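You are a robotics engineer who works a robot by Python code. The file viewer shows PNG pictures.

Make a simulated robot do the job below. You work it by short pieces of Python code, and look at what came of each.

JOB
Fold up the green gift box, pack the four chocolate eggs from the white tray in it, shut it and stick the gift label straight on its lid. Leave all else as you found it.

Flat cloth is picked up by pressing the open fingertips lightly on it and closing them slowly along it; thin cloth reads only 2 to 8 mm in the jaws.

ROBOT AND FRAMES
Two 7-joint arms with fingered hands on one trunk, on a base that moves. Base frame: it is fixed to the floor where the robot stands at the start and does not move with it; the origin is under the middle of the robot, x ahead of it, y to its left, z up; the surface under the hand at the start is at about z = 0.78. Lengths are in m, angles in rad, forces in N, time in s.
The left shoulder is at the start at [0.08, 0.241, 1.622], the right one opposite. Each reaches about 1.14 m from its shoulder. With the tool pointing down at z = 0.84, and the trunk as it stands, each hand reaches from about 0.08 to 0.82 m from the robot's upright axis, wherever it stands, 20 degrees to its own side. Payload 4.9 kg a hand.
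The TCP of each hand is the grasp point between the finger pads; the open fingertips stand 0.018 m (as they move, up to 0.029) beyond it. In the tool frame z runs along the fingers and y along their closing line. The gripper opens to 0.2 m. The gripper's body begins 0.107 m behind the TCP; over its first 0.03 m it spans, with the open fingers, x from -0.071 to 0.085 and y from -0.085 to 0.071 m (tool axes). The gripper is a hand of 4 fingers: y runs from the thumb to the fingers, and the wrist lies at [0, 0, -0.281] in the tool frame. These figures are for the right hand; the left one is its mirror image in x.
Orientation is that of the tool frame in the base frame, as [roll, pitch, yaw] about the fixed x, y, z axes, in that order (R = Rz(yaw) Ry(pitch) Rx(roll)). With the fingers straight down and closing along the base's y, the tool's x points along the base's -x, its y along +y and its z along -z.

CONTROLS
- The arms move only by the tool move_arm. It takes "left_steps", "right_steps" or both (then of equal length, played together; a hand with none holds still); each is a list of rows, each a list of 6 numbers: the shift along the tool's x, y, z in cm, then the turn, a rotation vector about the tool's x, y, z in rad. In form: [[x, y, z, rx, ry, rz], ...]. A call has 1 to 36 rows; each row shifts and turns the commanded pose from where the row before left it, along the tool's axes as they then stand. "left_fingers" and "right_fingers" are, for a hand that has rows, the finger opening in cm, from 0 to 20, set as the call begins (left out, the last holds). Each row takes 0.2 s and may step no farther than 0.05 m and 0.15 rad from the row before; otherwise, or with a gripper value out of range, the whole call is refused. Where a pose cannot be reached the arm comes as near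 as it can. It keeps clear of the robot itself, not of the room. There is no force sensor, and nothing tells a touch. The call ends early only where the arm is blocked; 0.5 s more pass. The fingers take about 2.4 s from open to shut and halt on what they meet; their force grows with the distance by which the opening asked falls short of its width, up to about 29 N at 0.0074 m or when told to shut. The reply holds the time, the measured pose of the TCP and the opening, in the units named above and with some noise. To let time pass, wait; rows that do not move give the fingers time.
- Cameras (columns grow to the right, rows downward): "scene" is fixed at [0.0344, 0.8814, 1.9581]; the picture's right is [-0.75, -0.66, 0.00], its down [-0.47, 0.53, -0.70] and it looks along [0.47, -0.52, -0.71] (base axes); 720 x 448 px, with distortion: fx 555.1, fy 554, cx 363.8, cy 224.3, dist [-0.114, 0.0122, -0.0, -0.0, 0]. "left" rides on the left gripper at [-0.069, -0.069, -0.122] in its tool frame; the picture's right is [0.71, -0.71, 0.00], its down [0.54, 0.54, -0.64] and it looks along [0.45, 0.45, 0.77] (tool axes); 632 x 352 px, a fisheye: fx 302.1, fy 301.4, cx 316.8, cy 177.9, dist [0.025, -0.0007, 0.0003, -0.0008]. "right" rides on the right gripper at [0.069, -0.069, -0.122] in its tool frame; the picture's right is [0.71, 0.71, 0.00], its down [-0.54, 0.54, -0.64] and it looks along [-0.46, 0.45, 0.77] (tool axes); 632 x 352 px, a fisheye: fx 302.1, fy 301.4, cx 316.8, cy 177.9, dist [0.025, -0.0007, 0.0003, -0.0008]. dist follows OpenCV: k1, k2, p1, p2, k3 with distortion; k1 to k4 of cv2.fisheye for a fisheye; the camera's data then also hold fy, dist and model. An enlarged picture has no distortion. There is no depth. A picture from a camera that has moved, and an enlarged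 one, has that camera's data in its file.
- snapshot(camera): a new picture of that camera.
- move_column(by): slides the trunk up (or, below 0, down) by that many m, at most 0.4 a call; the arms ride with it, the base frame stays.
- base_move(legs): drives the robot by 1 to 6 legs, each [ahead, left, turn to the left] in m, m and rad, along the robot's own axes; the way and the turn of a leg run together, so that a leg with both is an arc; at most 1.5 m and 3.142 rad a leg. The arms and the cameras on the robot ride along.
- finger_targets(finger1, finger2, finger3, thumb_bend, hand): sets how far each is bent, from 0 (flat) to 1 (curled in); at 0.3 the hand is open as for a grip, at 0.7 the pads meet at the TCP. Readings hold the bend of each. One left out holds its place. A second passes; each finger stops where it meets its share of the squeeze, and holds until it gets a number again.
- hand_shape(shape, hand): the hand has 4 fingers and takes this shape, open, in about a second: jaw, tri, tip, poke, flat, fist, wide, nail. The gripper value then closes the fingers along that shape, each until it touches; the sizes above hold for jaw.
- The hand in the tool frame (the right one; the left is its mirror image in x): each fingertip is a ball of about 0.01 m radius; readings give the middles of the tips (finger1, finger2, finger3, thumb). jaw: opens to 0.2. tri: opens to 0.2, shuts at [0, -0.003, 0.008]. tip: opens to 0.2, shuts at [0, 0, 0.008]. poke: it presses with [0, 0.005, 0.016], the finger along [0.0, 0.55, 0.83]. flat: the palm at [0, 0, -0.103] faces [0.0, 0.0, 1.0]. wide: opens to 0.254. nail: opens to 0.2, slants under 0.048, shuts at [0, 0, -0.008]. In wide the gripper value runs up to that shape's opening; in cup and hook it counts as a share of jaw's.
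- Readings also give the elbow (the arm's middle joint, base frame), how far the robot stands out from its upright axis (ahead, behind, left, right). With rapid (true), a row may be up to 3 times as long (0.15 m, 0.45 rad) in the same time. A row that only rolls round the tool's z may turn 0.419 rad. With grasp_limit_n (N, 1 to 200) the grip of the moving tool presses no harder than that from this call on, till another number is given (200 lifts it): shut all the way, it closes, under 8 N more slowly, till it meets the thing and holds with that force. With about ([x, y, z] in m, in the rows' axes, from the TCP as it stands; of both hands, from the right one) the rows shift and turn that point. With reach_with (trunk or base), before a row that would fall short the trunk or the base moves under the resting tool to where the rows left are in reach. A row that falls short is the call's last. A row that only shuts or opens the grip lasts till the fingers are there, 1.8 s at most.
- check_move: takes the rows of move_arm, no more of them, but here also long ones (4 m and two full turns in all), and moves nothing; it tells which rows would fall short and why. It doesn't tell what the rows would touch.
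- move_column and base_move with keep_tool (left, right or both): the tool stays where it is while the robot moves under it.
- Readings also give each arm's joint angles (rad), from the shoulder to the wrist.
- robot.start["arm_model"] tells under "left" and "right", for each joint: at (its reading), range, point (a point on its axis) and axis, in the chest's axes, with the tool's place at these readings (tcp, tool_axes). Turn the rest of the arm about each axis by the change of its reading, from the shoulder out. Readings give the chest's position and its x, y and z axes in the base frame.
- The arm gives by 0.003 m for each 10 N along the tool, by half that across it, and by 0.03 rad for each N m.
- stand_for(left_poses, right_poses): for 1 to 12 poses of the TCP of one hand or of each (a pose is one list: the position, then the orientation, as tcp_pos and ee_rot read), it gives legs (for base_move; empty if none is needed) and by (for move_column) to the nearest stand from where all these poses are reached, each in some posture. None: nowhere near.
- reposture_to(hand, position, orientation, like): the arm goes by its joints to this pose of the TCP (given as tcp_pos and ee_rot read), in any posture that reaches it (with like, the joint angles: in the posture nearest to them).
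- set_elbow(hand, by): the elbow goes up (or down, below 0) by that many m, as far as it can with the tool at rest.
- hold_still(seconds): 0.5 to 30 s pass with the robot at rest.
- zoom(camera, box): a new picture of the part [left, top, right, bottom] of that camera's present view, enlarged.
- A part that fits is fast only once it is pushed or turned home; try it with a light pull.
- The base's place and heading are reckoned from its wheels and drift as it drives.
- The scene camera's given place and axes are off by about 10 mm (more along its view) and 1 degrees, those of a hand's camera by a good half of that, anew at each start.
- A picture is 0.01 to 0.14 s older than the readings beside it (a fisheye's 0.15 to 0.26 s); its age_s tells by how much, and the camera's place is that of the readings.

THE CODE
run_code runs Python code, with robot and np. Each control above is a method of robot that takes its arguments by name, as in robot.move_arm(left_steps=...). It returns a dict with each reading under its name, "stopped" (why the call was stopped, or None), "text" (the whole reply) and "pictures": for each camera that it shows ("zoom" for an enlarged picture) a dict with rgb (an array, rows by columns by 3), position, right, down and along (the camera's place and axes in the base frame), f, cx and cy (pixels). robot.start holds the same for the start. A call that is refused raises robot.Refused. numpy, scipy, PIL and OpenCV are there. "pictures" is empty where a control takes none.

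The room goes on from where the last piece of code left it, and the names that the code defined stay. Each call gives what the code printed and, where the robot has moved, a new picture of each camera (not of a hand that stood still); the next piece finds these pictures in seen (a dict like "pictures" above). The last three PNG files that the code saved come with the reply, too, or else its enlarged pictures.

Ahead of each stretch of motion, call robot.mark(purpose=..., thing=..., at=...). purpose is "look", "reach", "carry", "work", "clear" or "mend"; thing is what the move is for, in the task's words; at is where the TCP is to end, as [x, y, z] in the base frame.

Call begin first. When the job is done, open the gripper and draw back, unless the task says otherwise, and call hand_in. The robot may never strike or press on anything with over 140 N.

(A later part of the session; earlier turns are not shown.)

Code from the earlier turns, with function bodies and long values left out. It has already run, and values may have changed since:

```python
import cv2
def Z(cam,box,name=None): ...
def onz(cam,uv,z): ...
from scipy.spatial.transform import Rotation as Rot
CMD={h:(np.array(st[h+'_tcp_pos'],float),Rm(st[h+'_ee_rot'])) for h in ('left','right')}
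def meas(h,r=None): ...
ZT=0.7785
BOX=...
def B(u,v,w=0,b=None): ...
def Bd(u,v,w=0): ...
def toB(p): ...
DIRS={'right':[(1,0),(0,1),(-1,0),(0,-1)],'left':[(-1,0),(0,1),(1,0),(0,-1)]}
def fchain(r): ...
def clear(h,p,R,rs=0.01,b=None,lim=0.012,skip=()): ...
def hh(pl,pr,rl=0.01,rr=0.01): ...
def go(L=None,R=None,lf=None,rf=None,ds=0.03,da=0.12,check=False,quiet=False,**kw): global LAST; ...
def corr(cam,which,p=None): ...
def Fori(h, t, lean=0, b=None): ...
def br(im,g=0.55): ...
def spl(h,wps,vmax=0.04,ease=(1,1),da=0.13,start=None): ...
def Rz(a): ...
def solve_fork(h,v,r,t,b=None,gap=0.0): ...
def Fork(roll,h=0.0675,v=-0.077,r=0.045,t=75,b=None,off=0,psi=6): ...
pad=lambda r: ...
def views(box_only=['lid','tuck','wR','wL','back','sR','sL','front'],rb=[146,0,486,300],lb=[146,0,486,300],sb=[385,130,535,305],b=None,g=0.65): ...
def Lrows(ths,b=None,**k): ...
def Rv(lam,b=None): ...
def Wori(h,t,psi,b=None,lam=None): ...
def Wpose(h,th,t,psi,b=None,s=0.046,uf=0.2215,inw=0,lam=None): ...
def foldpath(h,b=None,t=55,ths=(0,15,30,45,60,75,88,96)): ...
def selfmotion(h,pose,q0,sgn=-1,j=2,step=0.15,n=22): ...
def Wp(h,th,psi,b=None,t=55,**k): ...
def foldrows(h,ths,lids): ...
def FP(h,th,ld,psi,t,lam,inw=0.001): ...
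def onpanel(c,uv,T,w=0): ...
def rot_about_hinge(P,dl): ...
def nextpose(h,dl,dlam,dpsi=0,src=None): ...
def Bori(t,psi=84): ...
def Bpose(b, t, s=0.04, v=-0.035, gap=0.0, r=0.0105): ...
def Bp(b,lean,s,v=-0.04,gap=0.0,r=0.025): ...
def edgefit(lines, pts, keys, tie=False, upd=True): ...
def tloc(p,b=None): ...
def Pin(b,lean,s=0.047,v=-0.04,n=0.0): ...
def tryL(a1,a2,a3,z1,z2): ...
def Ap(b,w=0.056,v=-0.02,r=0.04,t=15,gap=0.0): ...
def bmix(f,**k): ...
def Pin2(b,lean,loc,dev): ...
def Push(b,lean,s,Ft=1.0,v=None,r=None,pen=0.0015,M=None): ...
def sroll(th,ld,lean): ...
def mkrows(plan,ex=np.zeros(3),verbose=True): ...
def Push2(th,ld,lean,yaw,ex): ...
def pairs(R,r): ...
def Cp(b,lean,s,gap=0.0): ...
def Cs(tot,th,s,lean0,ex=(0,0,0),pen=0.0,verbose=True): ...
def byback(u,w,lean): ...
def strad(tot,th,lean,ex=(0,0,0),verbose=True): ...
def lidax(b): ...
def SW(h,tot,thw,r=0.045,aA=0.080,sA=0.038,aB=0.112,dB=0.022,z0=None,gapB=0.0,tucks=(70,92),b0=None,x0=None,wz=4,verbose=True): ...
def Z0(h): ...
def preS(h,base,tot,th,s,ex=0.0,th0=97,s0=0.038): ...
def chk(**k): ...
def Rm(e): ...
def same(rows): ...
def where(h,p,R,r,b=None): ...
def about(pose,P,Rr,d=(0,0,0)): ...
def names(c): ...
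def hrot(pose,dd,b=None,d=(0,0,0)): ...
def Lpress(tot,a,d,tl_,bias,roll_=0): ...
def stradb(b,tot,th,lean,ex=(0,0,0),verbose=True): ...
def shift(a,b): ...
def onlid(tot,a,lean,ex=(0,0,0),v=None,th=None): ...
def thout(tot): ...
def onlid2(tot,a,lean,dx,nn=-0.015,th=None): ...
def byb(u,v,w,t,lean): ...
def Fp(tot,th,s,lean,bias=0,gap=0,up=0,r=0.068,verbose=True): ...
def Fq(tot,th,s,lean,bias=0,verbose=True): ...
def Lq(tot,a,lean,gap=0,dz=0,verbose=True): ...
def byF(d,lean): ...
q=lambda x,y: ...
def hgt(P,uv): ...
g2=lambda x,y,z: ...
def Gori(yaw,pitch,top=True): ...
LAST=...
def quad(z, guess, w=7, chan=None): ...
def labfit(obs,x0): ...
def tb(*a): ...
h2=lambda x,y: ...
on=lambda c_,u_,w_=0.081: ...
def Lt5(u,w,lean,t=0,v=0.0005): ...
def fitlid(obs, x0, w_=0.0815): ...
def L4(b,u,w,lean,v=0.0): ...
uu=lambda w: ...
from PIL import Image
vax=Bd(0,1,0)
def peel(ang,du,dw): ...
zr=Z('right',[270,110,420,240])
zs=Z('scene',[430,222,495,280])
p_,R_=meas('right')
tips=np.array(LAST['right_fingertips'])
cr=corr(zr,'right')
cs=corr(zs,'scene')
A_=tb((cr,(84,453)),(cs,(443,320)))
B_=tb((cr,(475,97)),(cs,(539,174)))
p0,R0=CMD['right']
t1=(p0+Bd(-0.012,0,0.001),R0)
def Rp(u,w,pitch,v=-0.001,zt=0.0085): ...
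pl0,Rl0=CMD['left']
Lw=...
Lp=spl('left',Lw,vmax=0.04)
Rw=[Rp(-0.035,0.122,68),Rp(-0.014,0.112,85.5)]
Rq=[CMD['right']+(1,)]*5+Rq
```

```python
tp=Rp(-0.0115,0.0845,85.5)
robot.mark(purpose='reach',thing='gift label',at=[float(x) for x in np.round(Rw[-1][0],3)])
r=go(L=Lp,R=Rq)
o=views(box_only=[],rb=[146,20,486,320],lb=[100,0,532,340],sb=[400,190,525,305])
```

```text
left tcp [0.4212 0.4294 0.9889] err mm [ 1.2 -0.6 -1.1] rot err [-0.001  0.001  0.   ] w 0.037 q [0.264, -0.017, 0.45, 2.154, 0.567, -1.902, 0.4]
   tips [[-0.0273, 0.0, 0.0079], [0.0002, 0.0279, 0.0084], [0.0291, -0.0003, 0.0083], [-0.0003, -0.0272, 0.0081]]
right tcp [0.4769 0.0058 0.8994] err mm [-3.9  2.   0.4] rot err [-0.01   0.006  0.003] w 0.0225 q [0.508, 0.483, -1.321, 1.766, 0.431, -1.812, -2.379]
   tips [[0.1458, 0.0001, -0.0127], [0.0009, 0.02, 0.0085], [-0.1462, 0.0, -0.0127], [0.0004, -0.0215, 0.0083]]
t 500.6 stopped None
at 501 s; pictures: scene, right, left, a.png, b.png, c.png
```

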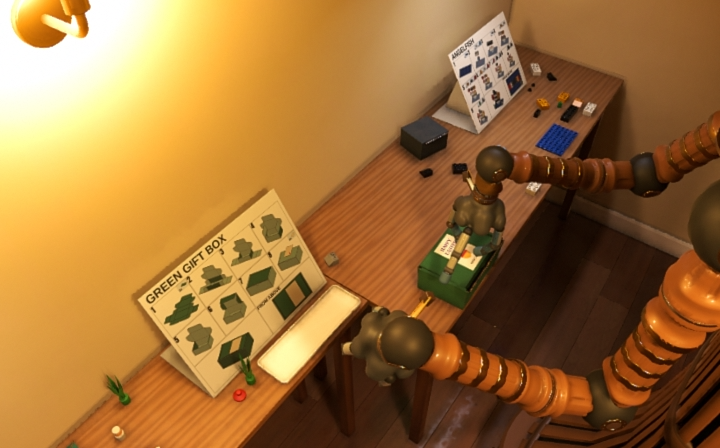

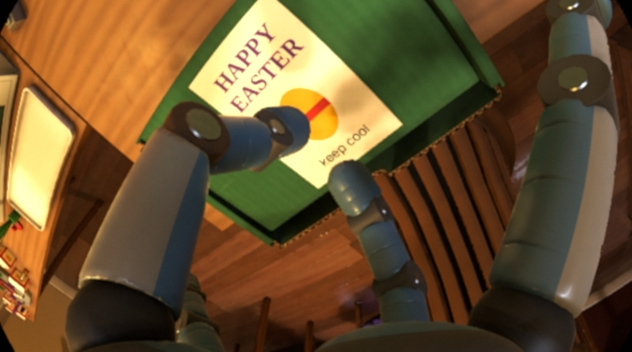

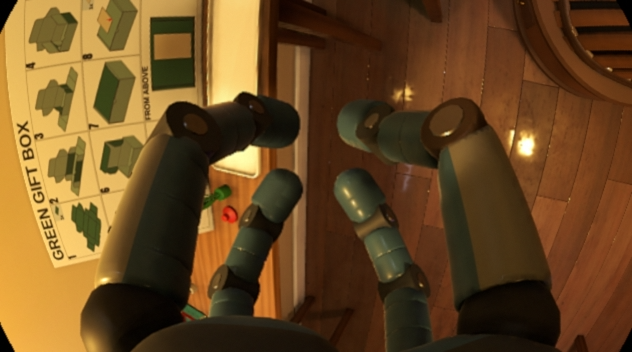

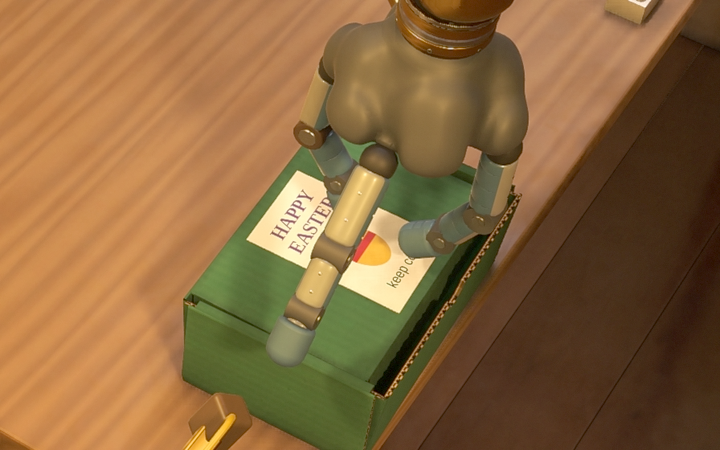

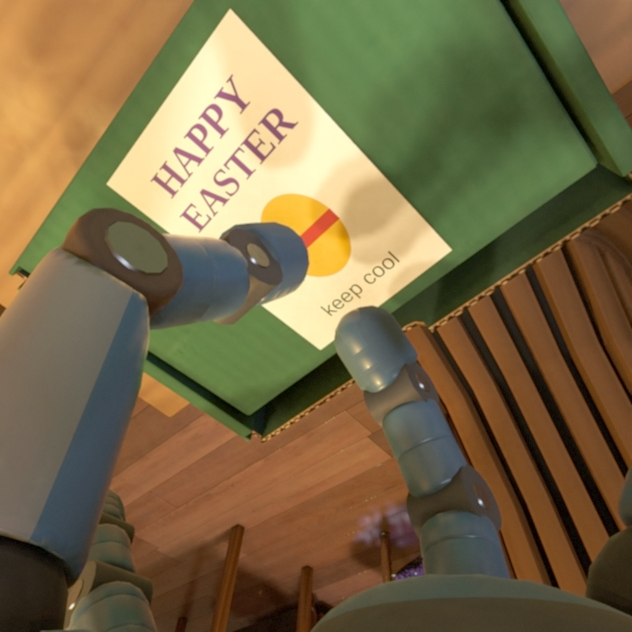

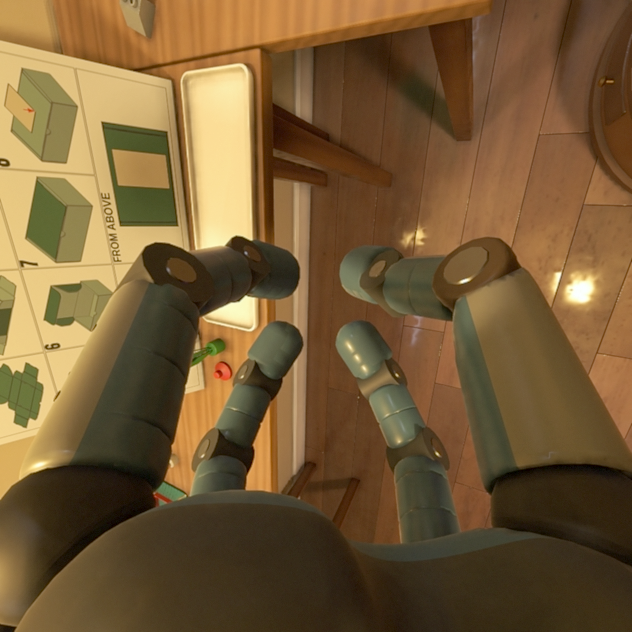

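```python
cr=corr(o['right'],'right'); cs=corr(o['scene'],'scene')
def subpix(z_,uv,win=5):
    g_=cv2.cvtColor(z_['rgb'],cv2.COLOR_RGB2GRAY); c_=np.array([[uv]],np.float32)
    cv2.cornerSubPix(g_,c_,(win,win),(-1,-1),(3,40,0.01)); return c_[0,0]
lab={}
for nm,ur,us in [('FL',(106,184),(246,239)),('FR',(230,9),(297,171)),('NL',(320,350),(397,313))]:
    a_=subpix(o['right'],ur); b_=subpix(o['scene'],us); print(nm,a_,b_,end=' '); lab[nm]=tb((cr,a_),(cs,b_))
print('NR',on(cr,subpix(o['right'],(452,250)),toB(lab['NL'])[2]))
print('lid front-left',end=' '); LFLp=tb((cr,(249,414)),(cs,(372,383)))
print('lid front-right',on(cr,(597,163),toB(LFLp)[2]))
zc=Z('left',[150,10,300,130]); Image.fromarray(np.rot90(br(zc['rgb'],0.8),-1)).save('a.png')
```

```text
FL [105.77851 183.60127] [245.74113 238.9591 ] [64.4 37.3 80.4] [0.3, 0.3]
FR [229.7228     8.046613] [297.05106 169.71413] [ 65.1 -39.   80.6] [0.1, 0.1]
NL [319.9537  349.76462] [398.55664 312.821  ] [-49.5  36.3  76.6] [0.8, 0.8]
NR [-49.3, -40.5, 76.6]
lid front-left [-58.4  97.9  74.6] [1.0, 1.0]
lid front-right [-57.4, -97.9, 74.6]
at 501 s; pictures: a.png
```

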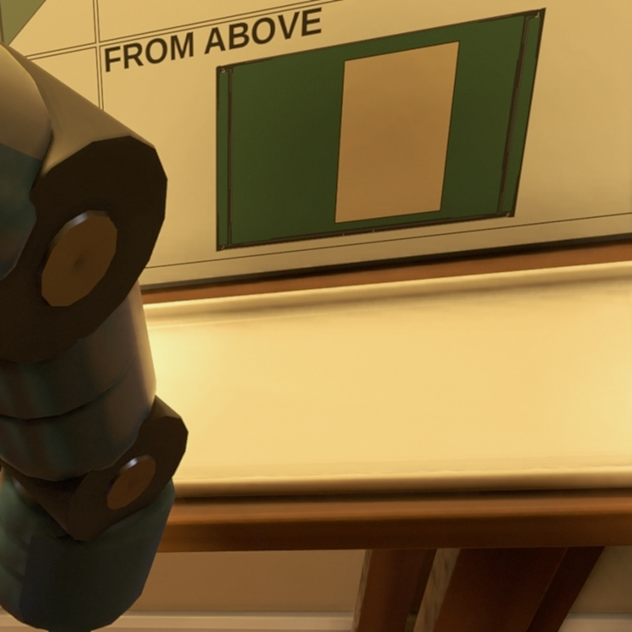

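```python
im=np.ascontiguousarray(np.rot90(zc['rgb'],-1))
src=np.float32([[217,66],[545,8],[514,217],[217,251]]); W_,H_=217*3,136*3
dst=np.float32([[0,0],[W_,0],[W_,H_],[0,H_]])+40
Hm=cv2.getPerspectiveTransform(src,dst)
Image.fromarray(br(cv2.warpPerspective(im,Hm,(W_+80,H_+80),flags=cv2.INTER_CUBIC),0.6)).save('a.png')
lp=cv2.perspectiveTransform(np.float32([[[344,61],[459,41],[441,210],[335,222]]]),Hm)[0]
print((lp-40)/3-np.array([108.5,68]))
zs_=Z('scene',[235,225,325,335]); Image.fromarray(br(zs_['rgb'],0.8)).save('b.png')
zc2=Z('left',[40,0,230,190]); Image.fromarray(np.rot90(br(zc2['rgb'],0.8),-1)).save('c.png')
```

```text
[[-18.31928253 -56.6624403 ]
 [ 57.15986633 -56.86024761]
 [ 57.70166016  56.59920502]
 [-17.96743011  56.10778046]]
at 501 s; pictures: a.png, b.png, c.png
```

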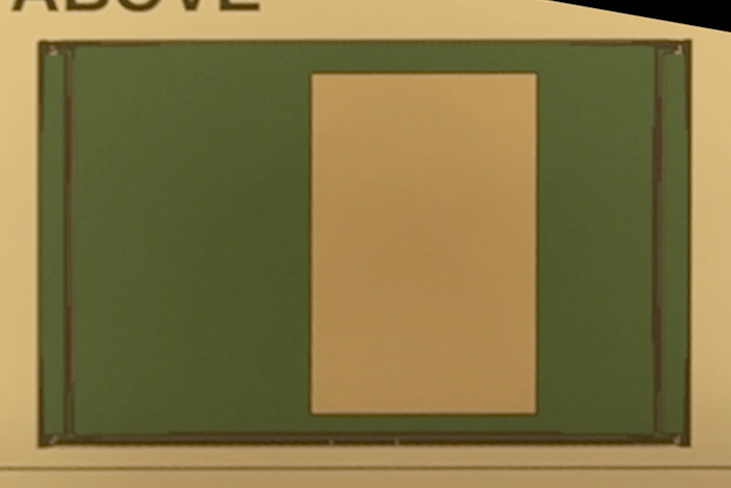

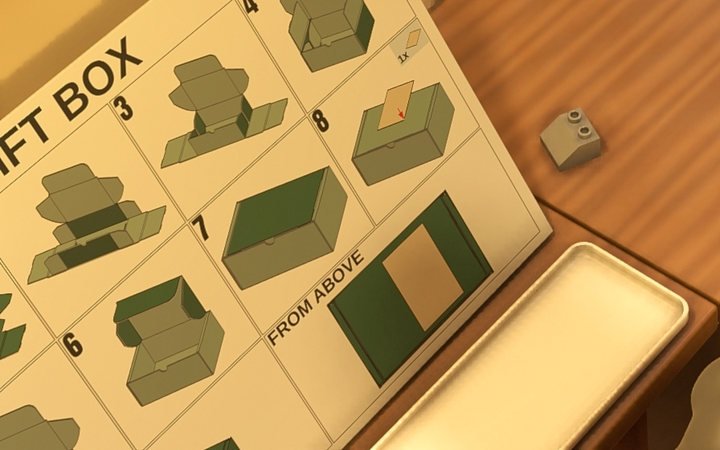

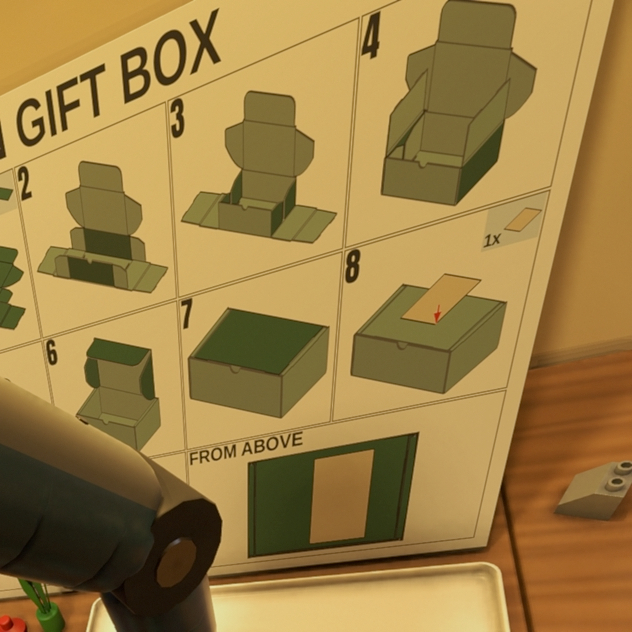

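```python
tp=Rp(-0.0115,0.0845,85.5)
robot.mark(purpose='work',thing='gift label',at=[float(x) for x in np.round(tp[0],3)])
wp=[Rp(-0.013,0.103,85.5)+(1,),Rp(-0.012,0.094,85.5)+(1,),Rp(-0.0115,0.089,85.5)+(1,),tp+(1,),tp+(1,)]
r=go(R=wp)
p_,R_=meas('right'); tips=np.array(LAST['right_fingertips'])
print('f2',np.round(toB(p_+R_@tips[1])*1000,1),'th',np.round(toB(p_+R_@tips[3])*1000,1))
o=views(box_only=[],rb=[146,0,486,300],lb=None,sb=[400,190,525,305])
```

```text
right tcp [0.4792 0.0035 0.8756] err mm [-4.1 -0.7  4.1] rot err [-0.003  0.011  0.008] w 0.0233 q [0.515, 0.471, -1.335, 1.717, 0.421, -1.758, -2.402]
   tips [[0.1458, 0.0001, -0.0127], [0.0002, 0.0195, 0.007], [-0.1462, 0.0, -0.0127], [0.0004, -0.0215, 0.0083]]
t 502.1 stopped None
f2 [-32.6  -3.9  88.8] th [ 8.4 -3.7 90.3]
at 502 s; pictures: scene, right, a.png, b.png
```

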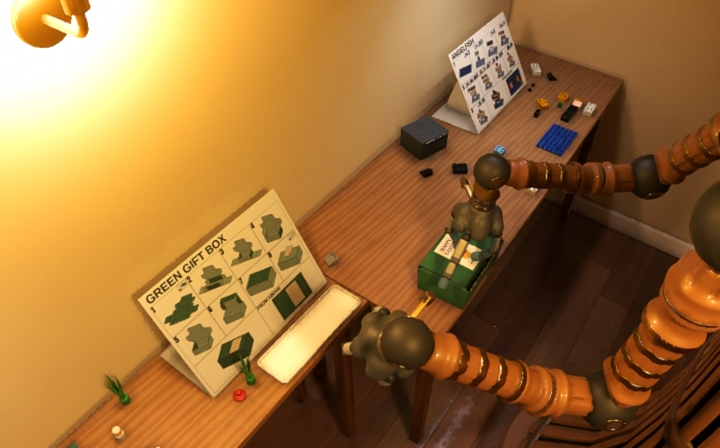

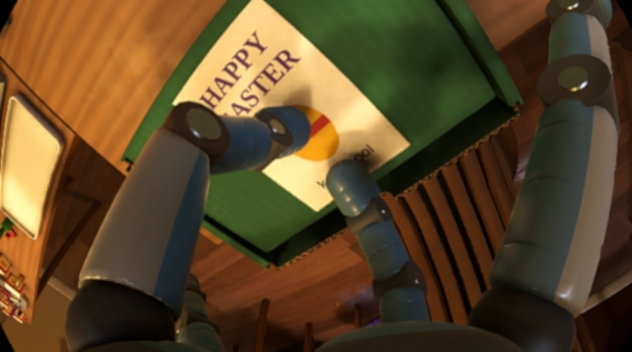

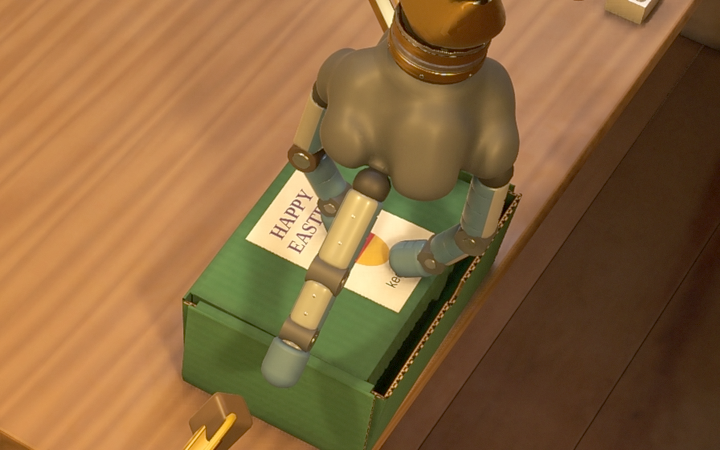

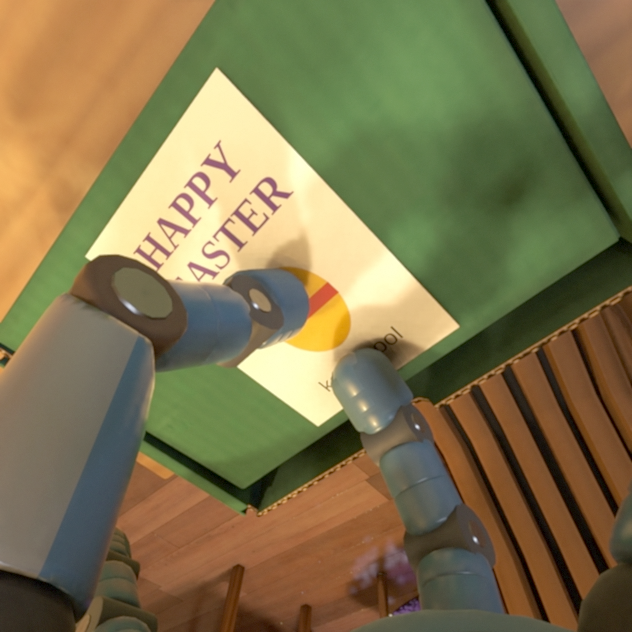

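```python
p0,R0=CMD['right']; Pb=p0+R0@np.array([0,0.0195,0.0085])
t2=about((p0,R0),Pb,Rot.from_rotvec(np.deg2rad(4.0)*vax).as_matrix(),Bd(0,0,-0.0012))
r=go(R=[t2+(1,)]*4)
p_,R_=meas('right'); tips=np.array(LAST['right_fingertips'])
print('f2',np.round(toB(p_+R_@tips[1])*1000,1),'th',np.round(toB(p_+R_@tips[3])*1000,1),LAST['right_bend'])
o=views(box_only=[],rb=[146,0,486,300],lb=None,sb=[400,190,525,305])
```

```text
right tcp [0.4814 0.0056 0.8782] err mm [-2.5  1.3  9.3] rot err [ 0.    -0.003  0.008] w 0.0217 q [0.463, 0.504, -1.29, 1.667, 0.485, -1.78, -2.4]
   tips [[0.1458, 0.0001, -0.0127], [0.0003, 0.0206, 0.0078], [-0.1462, 0.0, -0.0127], [0.0003, -0.0188, 0.0076]]
t 503.4 stopped None
f2 [-31.6  -2.2  91.7] th [ 7.7 -1.9 92.3] [0.0, 0.66, 0.0, 0.66]
at 503 s; pictures: scene, right, a.png, b.png
```

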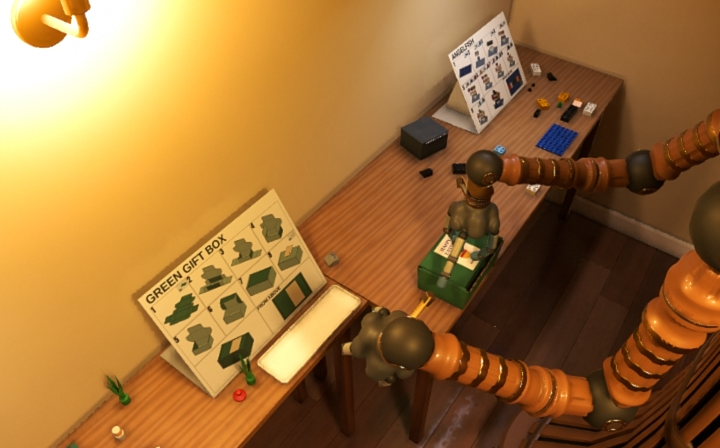

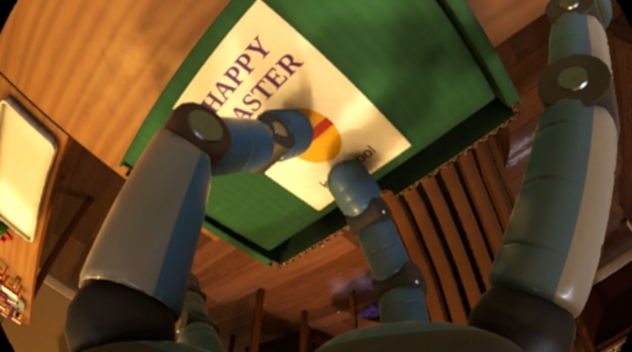

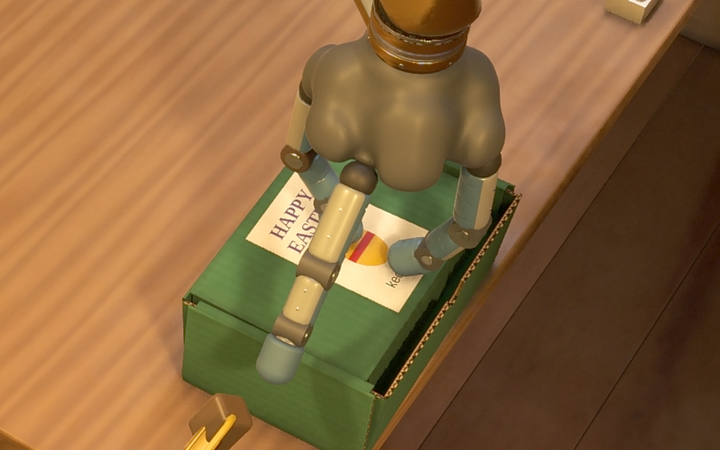

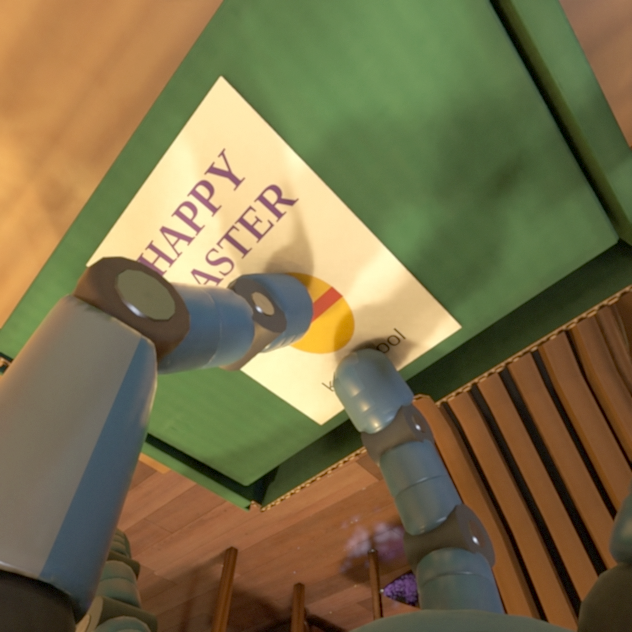

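```python
for r_ in (0.021,0.05,0.078,0.085,0.10,0.146): print(r_,np.round(fchain(r_),4).tolist())
print(DIRS)
def Rq_(u,w,r_,v=0.0,pitch=90):
    R_=Gori(BOX['yaw'],pitch); zt=fchain(r_)[-1][1]; return (B(u,v,w)-R_@np.array([0,0,zt])+np.array([0.0035,-0.0015,0]),R_)
up=(CMD['right'][0]+np.array([0.002,0,0.034]),CMD['right'][1])
mid=(Rq_(0.001,0.118,0.021)[0],Gori(BOX['yaw'],90))
low=Rq_(0.001,0.058,0.082)
print(np.round(up[0],4),np.round(mid[0],4),np.round(low[0],4))
nom=lambda t_:(t_[0]-np.array([0.0035,-0.0015,0.003]),t_[1])
for r_ in (0.021,0.04,0.06,0.08,0.1): print('mid',r_,clear('right',*nom(mid),rs=[0.146,r_,0.146,r_],lim=0.015))
for r_ in (0.1,0.09,0.085): print('low',r_,clear('right',*nom(low),rs=[0.146,r_,0.146,r_],lim=0.02))
chk(R=[up,mid,low,(low[0]+Bd(0.035,0,0),low[1]),(low[0]+Bd(0.035,0,0.07),low[1])])
```

```text
0.021 [[0.055, -0.108], [0.0553, -0.0472], [0.0317, -0.0112], [0.021, 0.0088]]
0.05 [[0.055, -0.108], [0.0692, -0.0478], [0.0572, -0.0118], [0.05, 0.0082]]
0.078 [[0.055, -0.108], [0.0807, -0.0494], [0.08, -0.012], [0.078, 0.008]]
0.085 [[0.055, -0.108], [0.0832, -0.05], [0.0855, -0.012], [0.085, 0.008]]
0.1 [[0.055, -0.108], [0.0888, -0.0512], [0.0972, -0.012], [0.1, 0.008]]
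0.146 [[0.055, -0.108], [0.105, -0.062], [0.131, -0.028], [0.146, -0.012]]
{'right': [(1, 0), (0, 1), (-1, 0), (0, -1)], 'left': [(-1, 0), (0, 1), (1, 0), (0, -1)]}
[0.4859 0.0043 0.9029] [0.4966 0.0077 0.9053] [0.4966 0.0077 0.8445]
mid 0.021 {}
mid 0.04 {}
mid 0.06 {}
mid 0.08 {}
mid 0.1 {}
low 0.1 {'front': (10, 'f2.1'), 'back': (8, 'f4.1'), 'lid': (8, 'f4.1'), 'sL': (11, 'f3.1'), 'aL': (11, 'f3.1'), 'bL': (16, 'f3.1'), 'sR': (11, 'f1.1'), 'aR': (11, 'f1.1'), 'bR': (16, 'f1.1')}
low 0.09 {'front': (3, 'f2.1'), 'back': (1, 'f4.1'), 'lid': (1, 'f4.1'), 'sL': (11, 'f3.1'), 'aL': (11, 'f3.1'), 'bL': (16, 'f3.1'), 'sR': (11, 'f1.1'), 'aR': (11, 'f1.1'), 'bR': (16, 'f1.1')}
low 0.085 {'front': (-1, 'f2.1'), 'back': (-3, 'f4.1'), 'lid': (-3, 'f4.1'), 'tuck': (17, 'f2.1'), 'sL': (11, 'f3.1'), 'aL': (11, 'f3.1'), 'bL': (16, 'f3.1'), 'sR': (11, 'f1.1'), 'aR': (11, 'f1.1'), 'bR': (16, 'f1.1')}
11 rows; every row is in reach
at 503 s; pictures: scene
```

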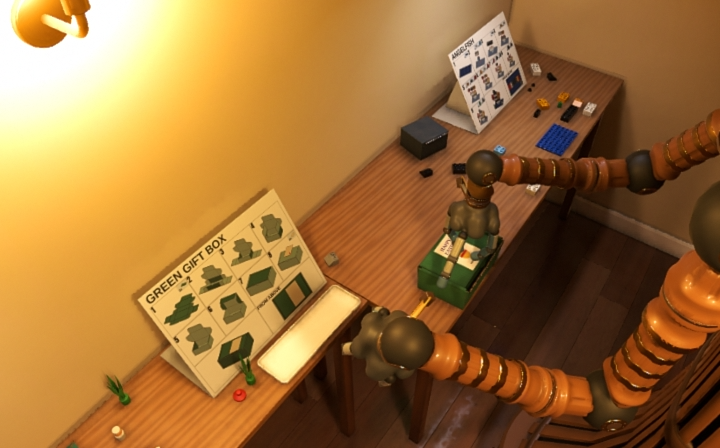

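```python
low=Rq_(0.001,0.060,0.082)
robot.mark(purpose='mend',thing='green gift box',at=[float(x) for x in np.round(low[0]+Bd(0.03,0,0),3)])
p0,R0=CMD['right']
r=go(R=[(p0+np.array([0,0,0.012]),R0,1),(p0+np.array([0.001,0,0.027]),R0,1)],quiet=True)
hi=(Rq_(0.001,0.122,0.021)[0],Gori(BOX['yaw'],90)); pre=(Rq_(0.001,0.104,0.1)[0],Gori(BOX['yaw'],90))
p1=CMD['right'][0]
wp=[(p1+(hi[0]-p1)*s_,hi[1],1) for s_ in (0.35,0.62,0.82,0.95,1.0)]+[(hi[0]+(pre[0]-hi[0])*s_,hi[1],1) for s_ in (0.1,0.35,0.7,1.0)]
r=go(R=wp,rf=18.5)
p_,R_=meas('right'); tips=np.array(LAST['right_fingertips'])
for nm,t in zip(['f1','f2','f3','th'],tips): print(nm,np.round(toB(p_+R_@t)*1000,1))
o=views(box_only=[],rb=[100,0,532,330],lb=None,sb=[400,190,525,305])
```

```text
right tcp [0.492  0.008  0.8897] err mm [-4.6  0.3 -0.8] rot err [-0.001  0.008  0.006] w 0.1861 q [0.417, 0.541, -1.251, 1.646, 0.531, -1.803, -2.386]
   tips [[0.1458, 0.0001, -0.0127], [0.0005, 0.1028, 0.0084], [-0.1462, 0.0, -0.0127], [-0.0001, -0.1034, 0.0081]]
t 506.5 stopped None
f1 [   0.6 -146.8  123.9]
f2 [-103.2   -2.1  103.7]
f3 [ -1.1 145.2 123.9]
th [103.   -0.3 102.2]
at 507 s; pictures: scene, right, a.png, b.png
```

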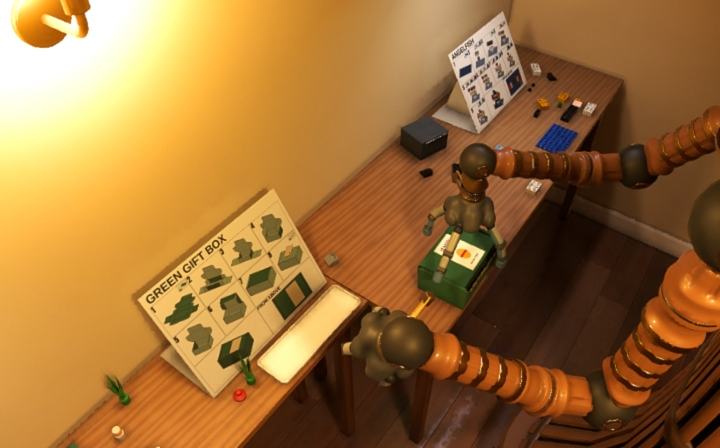

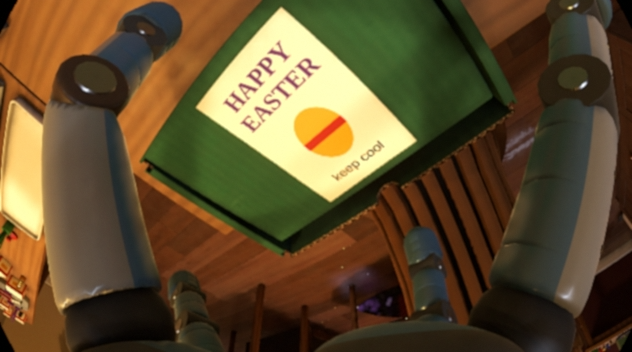

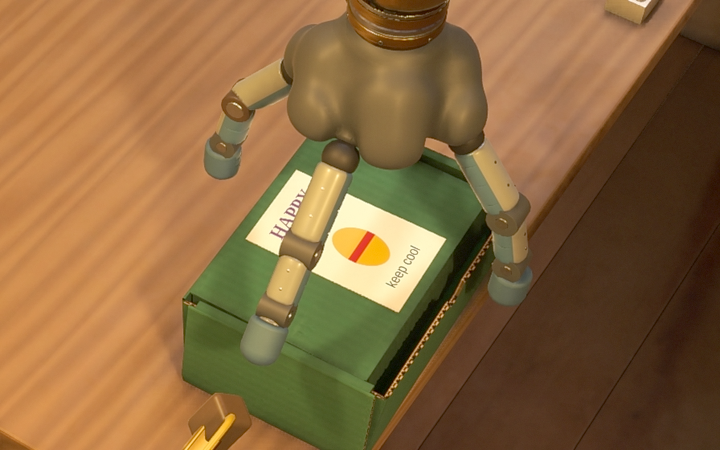

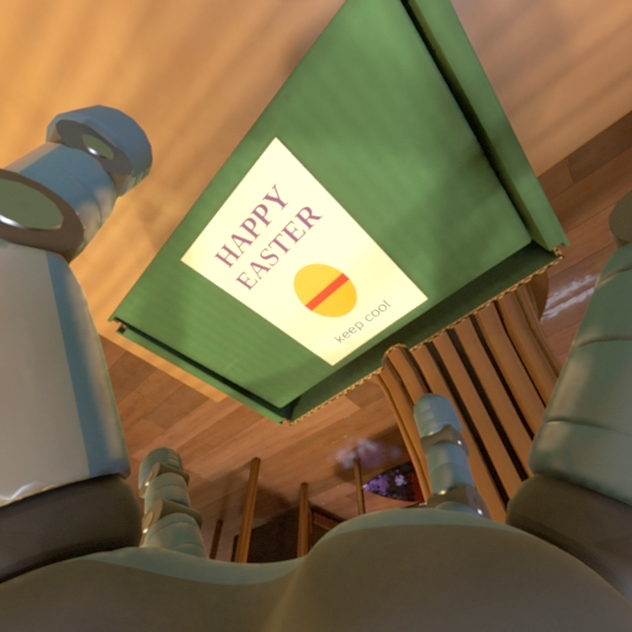

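```python
low=(low[0]+Bd(0.001,0.001,0),low[1])
r=go(R=spl('right',[low],vmax=0.018),quiet=True)
r=go(R=[low+(1,)]*4,rf=13.6,grasp_limit_n=9)
p_,R_=meas('right'); tips=np.array(LAST['right_fingertips'])
for nm,t in zip(['f1','f2','f3','th'],tips): print(nm,np.round(toB(p_+R_@t)*1000,1))
o=views(box_only=[],rb=[100,0,532,330],lb=None,sb=[400,190,525,305])
```

```text
right tcp [0.4942 0.0088 0.8463] err mm [-3.3 -0.  -0.2] rot err [-0.001  0.008  0.006] w 0.1313 q [0.415, 0.52, -1.271, 1.562, 0.503, -1.716, -2.412]
   tips [[0.1253, 0.0, 0.0004], [-0.0001, 0.0726, 0.008], [-0.1239, 0.0, 0.0017], [0.0009, -0.0793, 0.0078]]
t 510.1 stopped None
f1 [   2.7 -125.8   67.4]
f2 [-70.7  -0.9  60.4]
f3 [  1.3 123.4  66.1]
th [81.2 -1.  59.3]
at 510 s; pictures: scene, right, a.png, b.png
```

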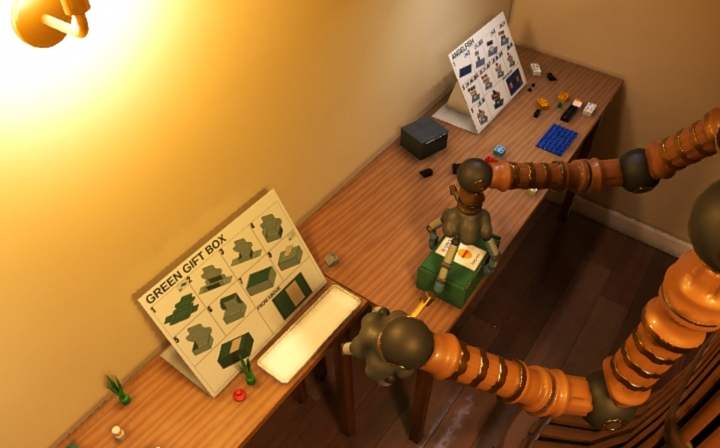

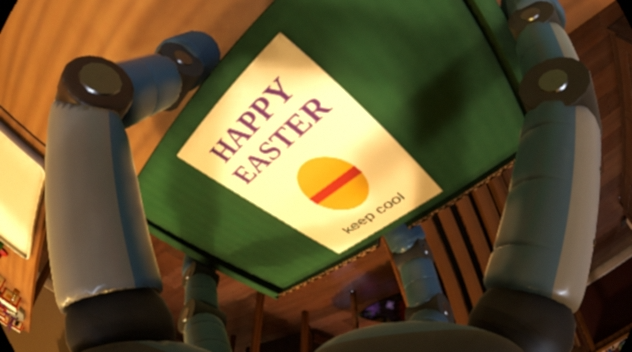

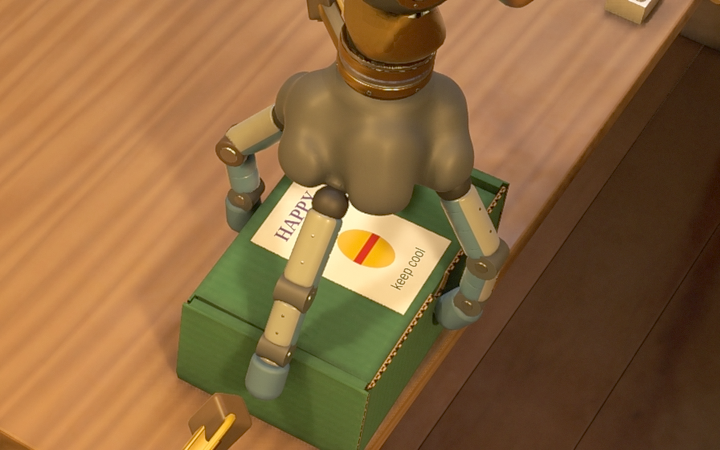

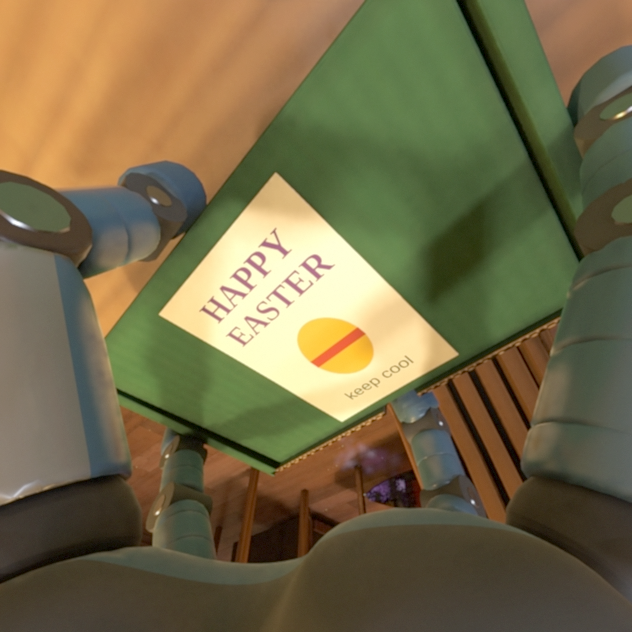

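```python
dst=(low[0]+Bd(0.030,0,0),low[1])
r=go(R=spl('right',[dst],vmax=0.008))
o=views(box_only=[],rb=[100,0,532,330],lb=None,sb=[395,185,520,300])
```

```text
right tcp [0.5224 0.0143 0.8462] err mm [-4.7  0.9 -0.3] rot err [-0.003  0.011  0.009] w 0.1336 q [0.342, 0.578, -1.223, 1.466, 0.548, -1.674, -2.423]
   tips [[0.1415, 0.0, -0.0088], [-0.0001, 0.0738, 0.0081], [-0.1417, 0.0004, -0.0099], [0.0002, -0.0799, 0.0083]]
t 511.5 stopped None
at 511 s; pictures: scene, right, a.png, b.png
```

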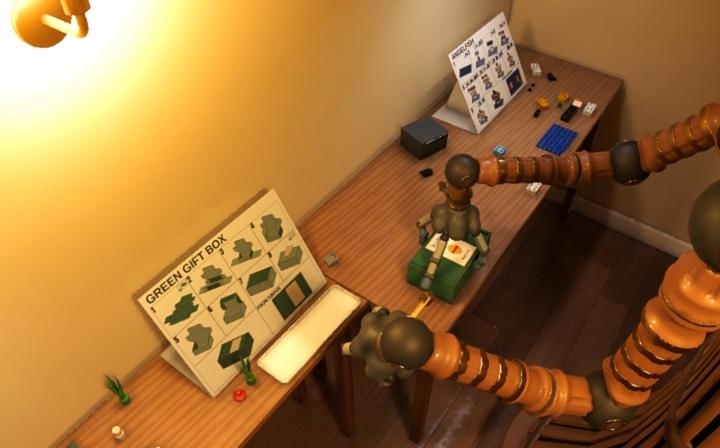

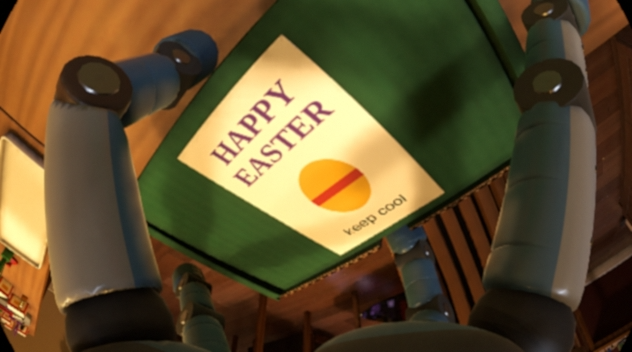

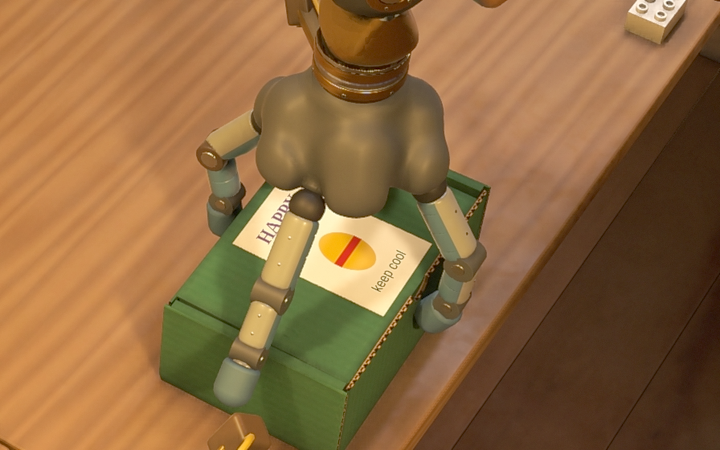

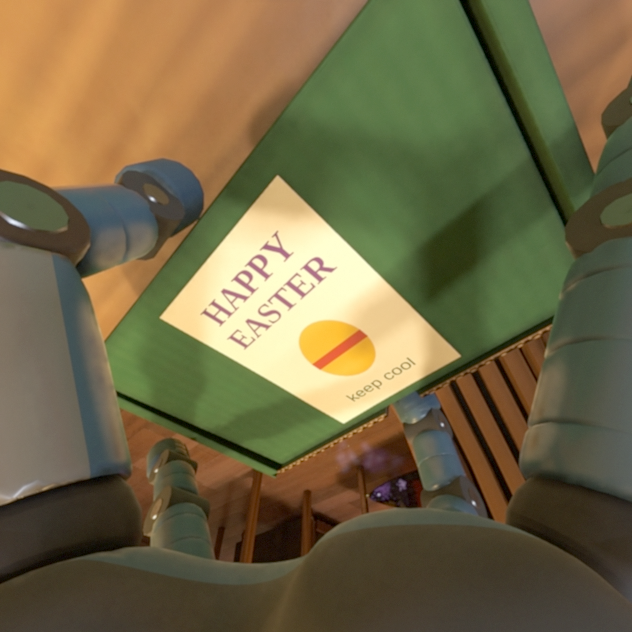

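```python
top=(dst[0]+Bd(0.0,-0.004,0.075),Gori(BOX['yaw'],88))
robot.mark(purpose='clear',thing='green gift box',at=[float(x) for x in np.round(top[0],3)])
wp=[dst+(1,)]*4+spl('right',[(dst[0]+Bd(0,0,0.04),dst[1]),top],vmax=0.022)
if chk(R=wp):
    r=go(R=wp,rf=19.5,grasp_limit_n=20)
o=views(box_only=[],rb=[100,0,532,330],lb=None,sb=[395,195,520,310])
```

```text
9 rows; every row is in reach
right tcp [0.5257 0.0113 0.9212] err mm [-2.   1.9 -0.3] rot err [0.003 0.008 0.005] w 0.1957 q [0.375, 0.607, -1.204, 1.634, 0.564, -1.805, -2.381]
   tips [[0.1462, 0.0002, -0.0129], [0.0002, 0.1071, 0.009], [-0.1459, 0.0, -0.0136], [-0.0006, -0.1081, 0.0077]]
t 514.6 stopped None
at 515 s; pictures: scene, right, a.png, b.png
```

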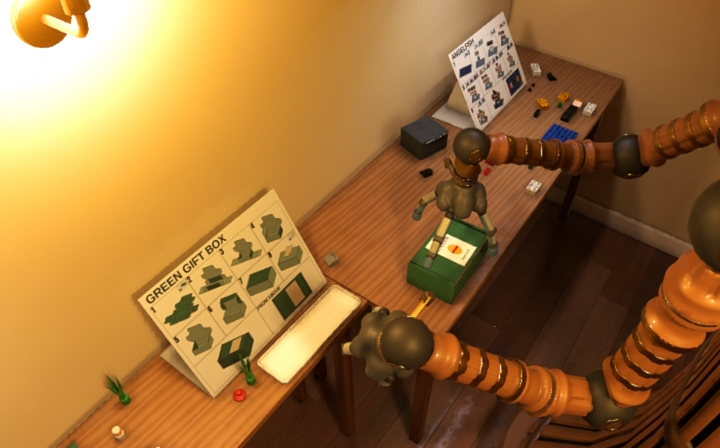

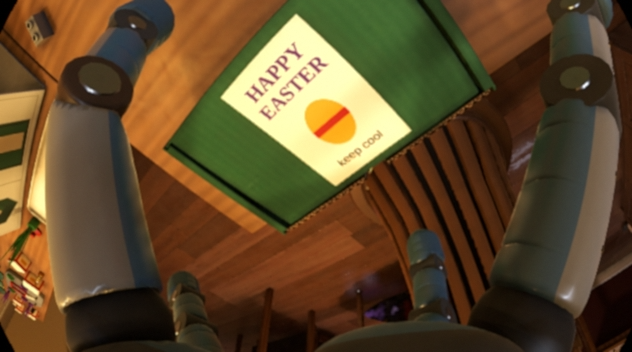

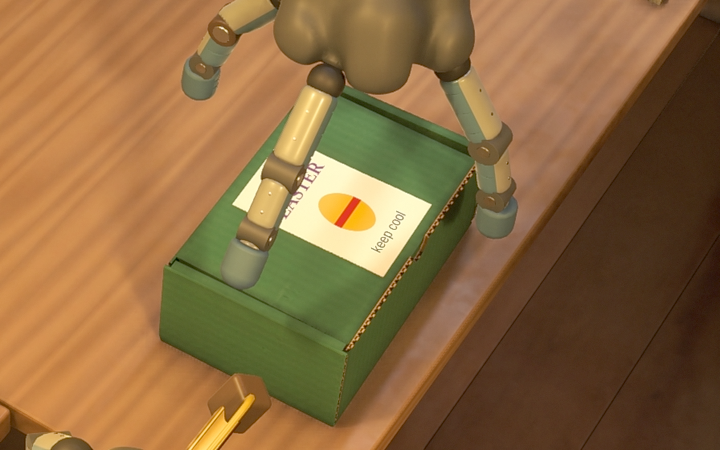

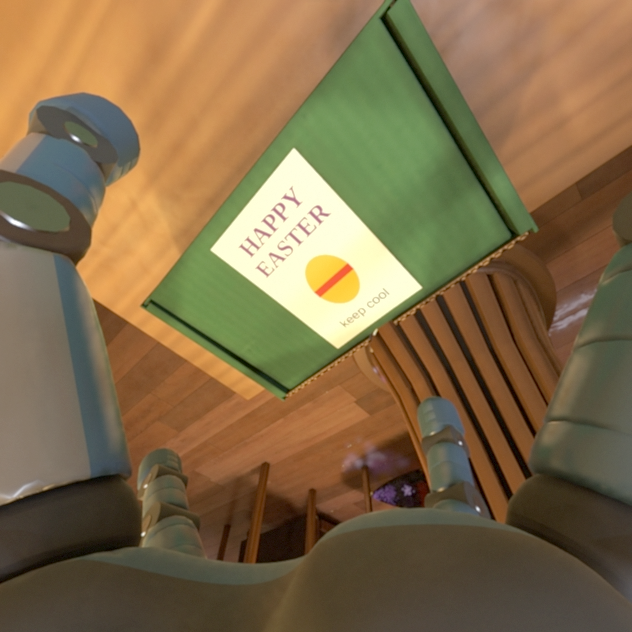

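```python
zs=Z('scene',[400,215,495,308]); zr=Z('right',[150,0,400,250]); zr2=Z('right',[330,0,530,200])
for z_,nm in ((zs,'a.png'),(zr,'b.png'),(zr2,'c.png')): Image.fromarray(br(z_['rgb'],0.65)).save(nm)
```

```text
at 515 s; pictures: a.png, b.png, c.png
```

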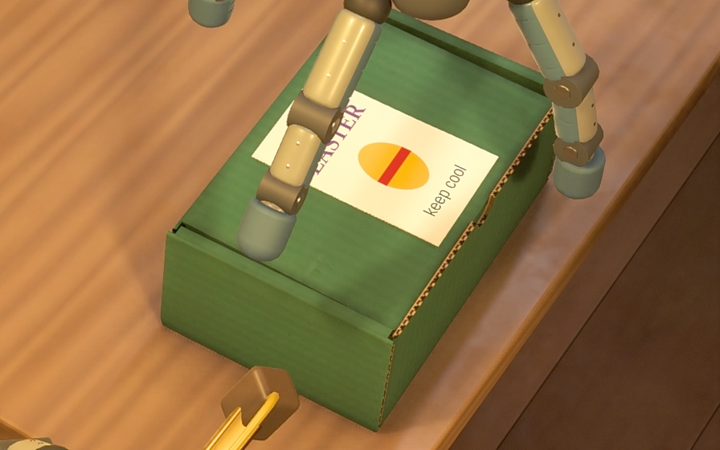

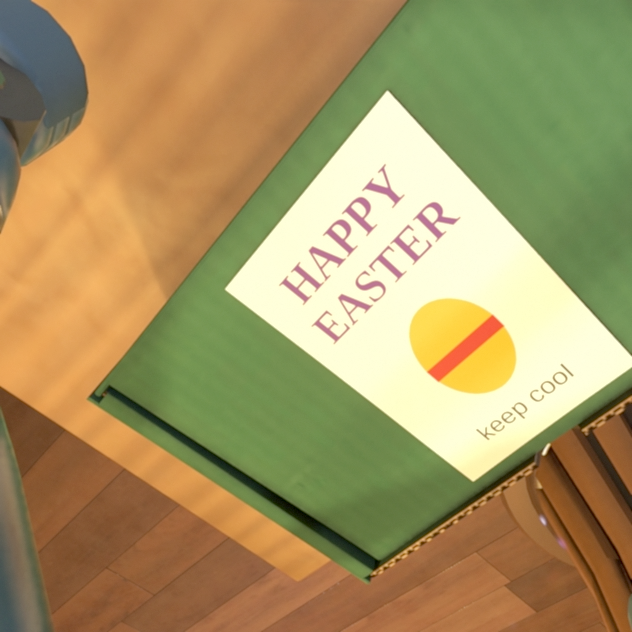

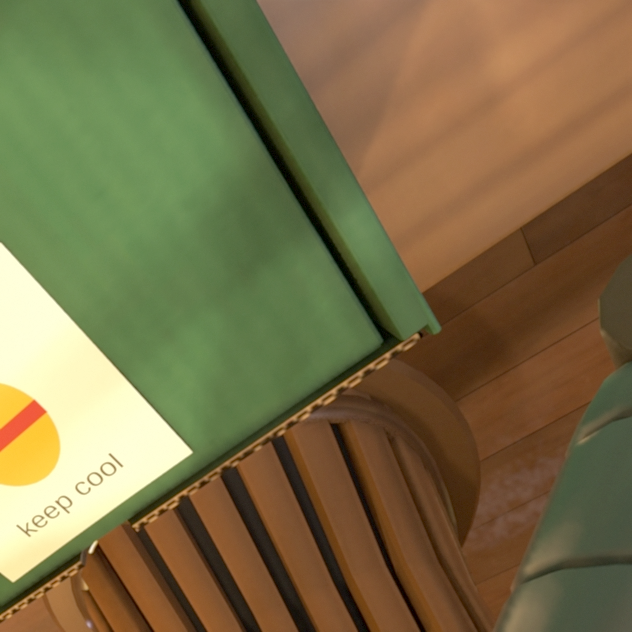

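```python
cs=corr(zs,'scene'); cr=corr(zr,'right'); cr2=corr(zr2,'right')
print('label FL',end=' '); FLp=tb((cs,subpix(zs,(252,157))),(cr,subpix(zr,(225,290))))
print('label NL',end=' '); NLp=tb((cs,subpix(zs,(438,246))),(cr,subpix(zr,(473,481))))
print('label NR',end=' '); NRp=tb((cs,subpix(zs,(498,157))),(cr2,subpix(zr2,(192,453))))
print('label FR',on(cr,subpix(zr,(387,91)),toB(FLp)[2]))
print('rim back-left',end=' '); RBL=tb((cs,(166,234)),(cr,(88,398)))
print('rim front-left',end=' '); RFL=tb((cs,(391,342)),(cr,(367,581)))
print('lid back-left',end=' '); LBL=tb((cs,(181,222)),(cr,(108,386)))
print('lid front-left',on(cr,(379,560),toB(NLp)[2]-0.0005),'lid front-right',on(cr2,(383,341),toB(NLp)[2]-0.0005))
print('lid back edge',on(cr,(108,386),0.081),on(cr,(407,1),0.081))
print('base corners',on(cs,(161,321),0.0),on(cs,(376,431),0.0))
d_=toB(FLp)-toB(NLp); print('label long edge angle',np.rad2deg(np.arctan2(d_[1],d_[0])),'slope',np.rad2deg(np.arctan2(d_[2],d_[0])))
d_=toB(RBL)-toB(RFL); print('left rim angle',np.rad2deg(np.arctan2(d_[1],d_[0])))
print('edge dist of front-left base corner',(lambda P:(P[0]-(0.4272-0.1*P[1])))(np.ravel(onz(cs,np.array([376.,431]),ZT))))
```

```text
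label FL [90.6 38.  81.4] [0.3, 0.3]
label NL [-23.5  37.1  77.6] [0.4, 0.4]
label NR [-22.8 -39.5  77.3] [0.2, 0.2]
label FR [91.8, -38.4, 81.4]
rim back-left [102.  110.5  79.4] [0.1, 0.1]
rim front-left [-32.7 110.8  80.4] [0.5, 0.5]
lid back-left [99.3 99.5 80.3] [0.2, 0.2]
lid front-left [-29.7, 99.0, 77.1] lid front-right [-29.6, -97.1, 77.1]
lid back edge [99.4, 99.0, 81.0] [101.0, -55.3, 81.0]
base corners [102.7, 106.5, 0.0] [-32.1, 108.4, 0.0]
label long edge angle 0.42124250690160153 slope 1.9067937330449407
left rim angle -0.11514694942787834
edge dist of front-left base corner 0.027992487718025927
at 515 s; pictures: none, as the robot has not moved
```

```python
pr=(np.array([0.44,-0.27,1.0]),Gori(8,70))
Rr_=spl('right',[(CMD['right'][0]+np.array([-0.025,-0.08,0.04]),Gori(8,80)),pr],vmax=0.04)
pl0,Rl0=CMD['left']
Ll_=spl('left',[(pl0+np.array([-0.035,0.03,0.005]),Rl0)],vmax=0.007)
robot.mark(purpose='clear',thing='green gift box',at=[0.44,-0.27,1.0])
print(len(Rr_),len(Ll_))
if chk(L=Ll_,R=Rr_):
    r=go(L=Ll_,R=Rr_,lf=14)
s0=robot.start['pictures']['scene']['rgb']; s1=robot.snapshot(camera='scene')['pictures']['scene']['rgb']
Image.fromarray(np.vstack([s0,s1])).save('a.png')
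zs=Z('scene',[395,205,505,315]); Image.fromarray(br(zs['rgb'],0.7)).save('b.png')
zr=Z('right',[60,0,460,300]); Image.fromarray(br(zr['rgb'],0.7)).save('c.png')
```

```text
9 8
9 rows; every row is in reach
left tcp [0.3843 0.4599 0.9963] err mm [-0.7 -0.1  1.3] rot err [-0.001  0.001  0.   ] w 0.1391 q [0.323, -0.017, 0.51, 2.168, 0.602, -1.969, 0.321]
   tips [[-0.0805, 0.0, 0.0081], [-0.0005, 0.0797, 0.0078], [0.0787, 0.0001, 0.0081], [-0.0003, -0.0787, 0.0082]]
right tcp [ 0.4413 -0.2697  1.    ] err mm [ 1.3  0.3 -0. ] rot err [-0.001  0.008  0.004] w 0.1957 q [1.552, 0.73, -1.88, 2.313, 0.555, -1.644, -2.587]
   tips [[0.1462, 0.0002, -0.0129], [0.0002, 0.1071, 0.009], [-0.1459, 0.0, -0.0136], [-0.0006, -0.1081, 0.0077]]
t 517.5 stopped None
at 517 s; pictures: scene, right, left, a.png, b.png, c.png
```

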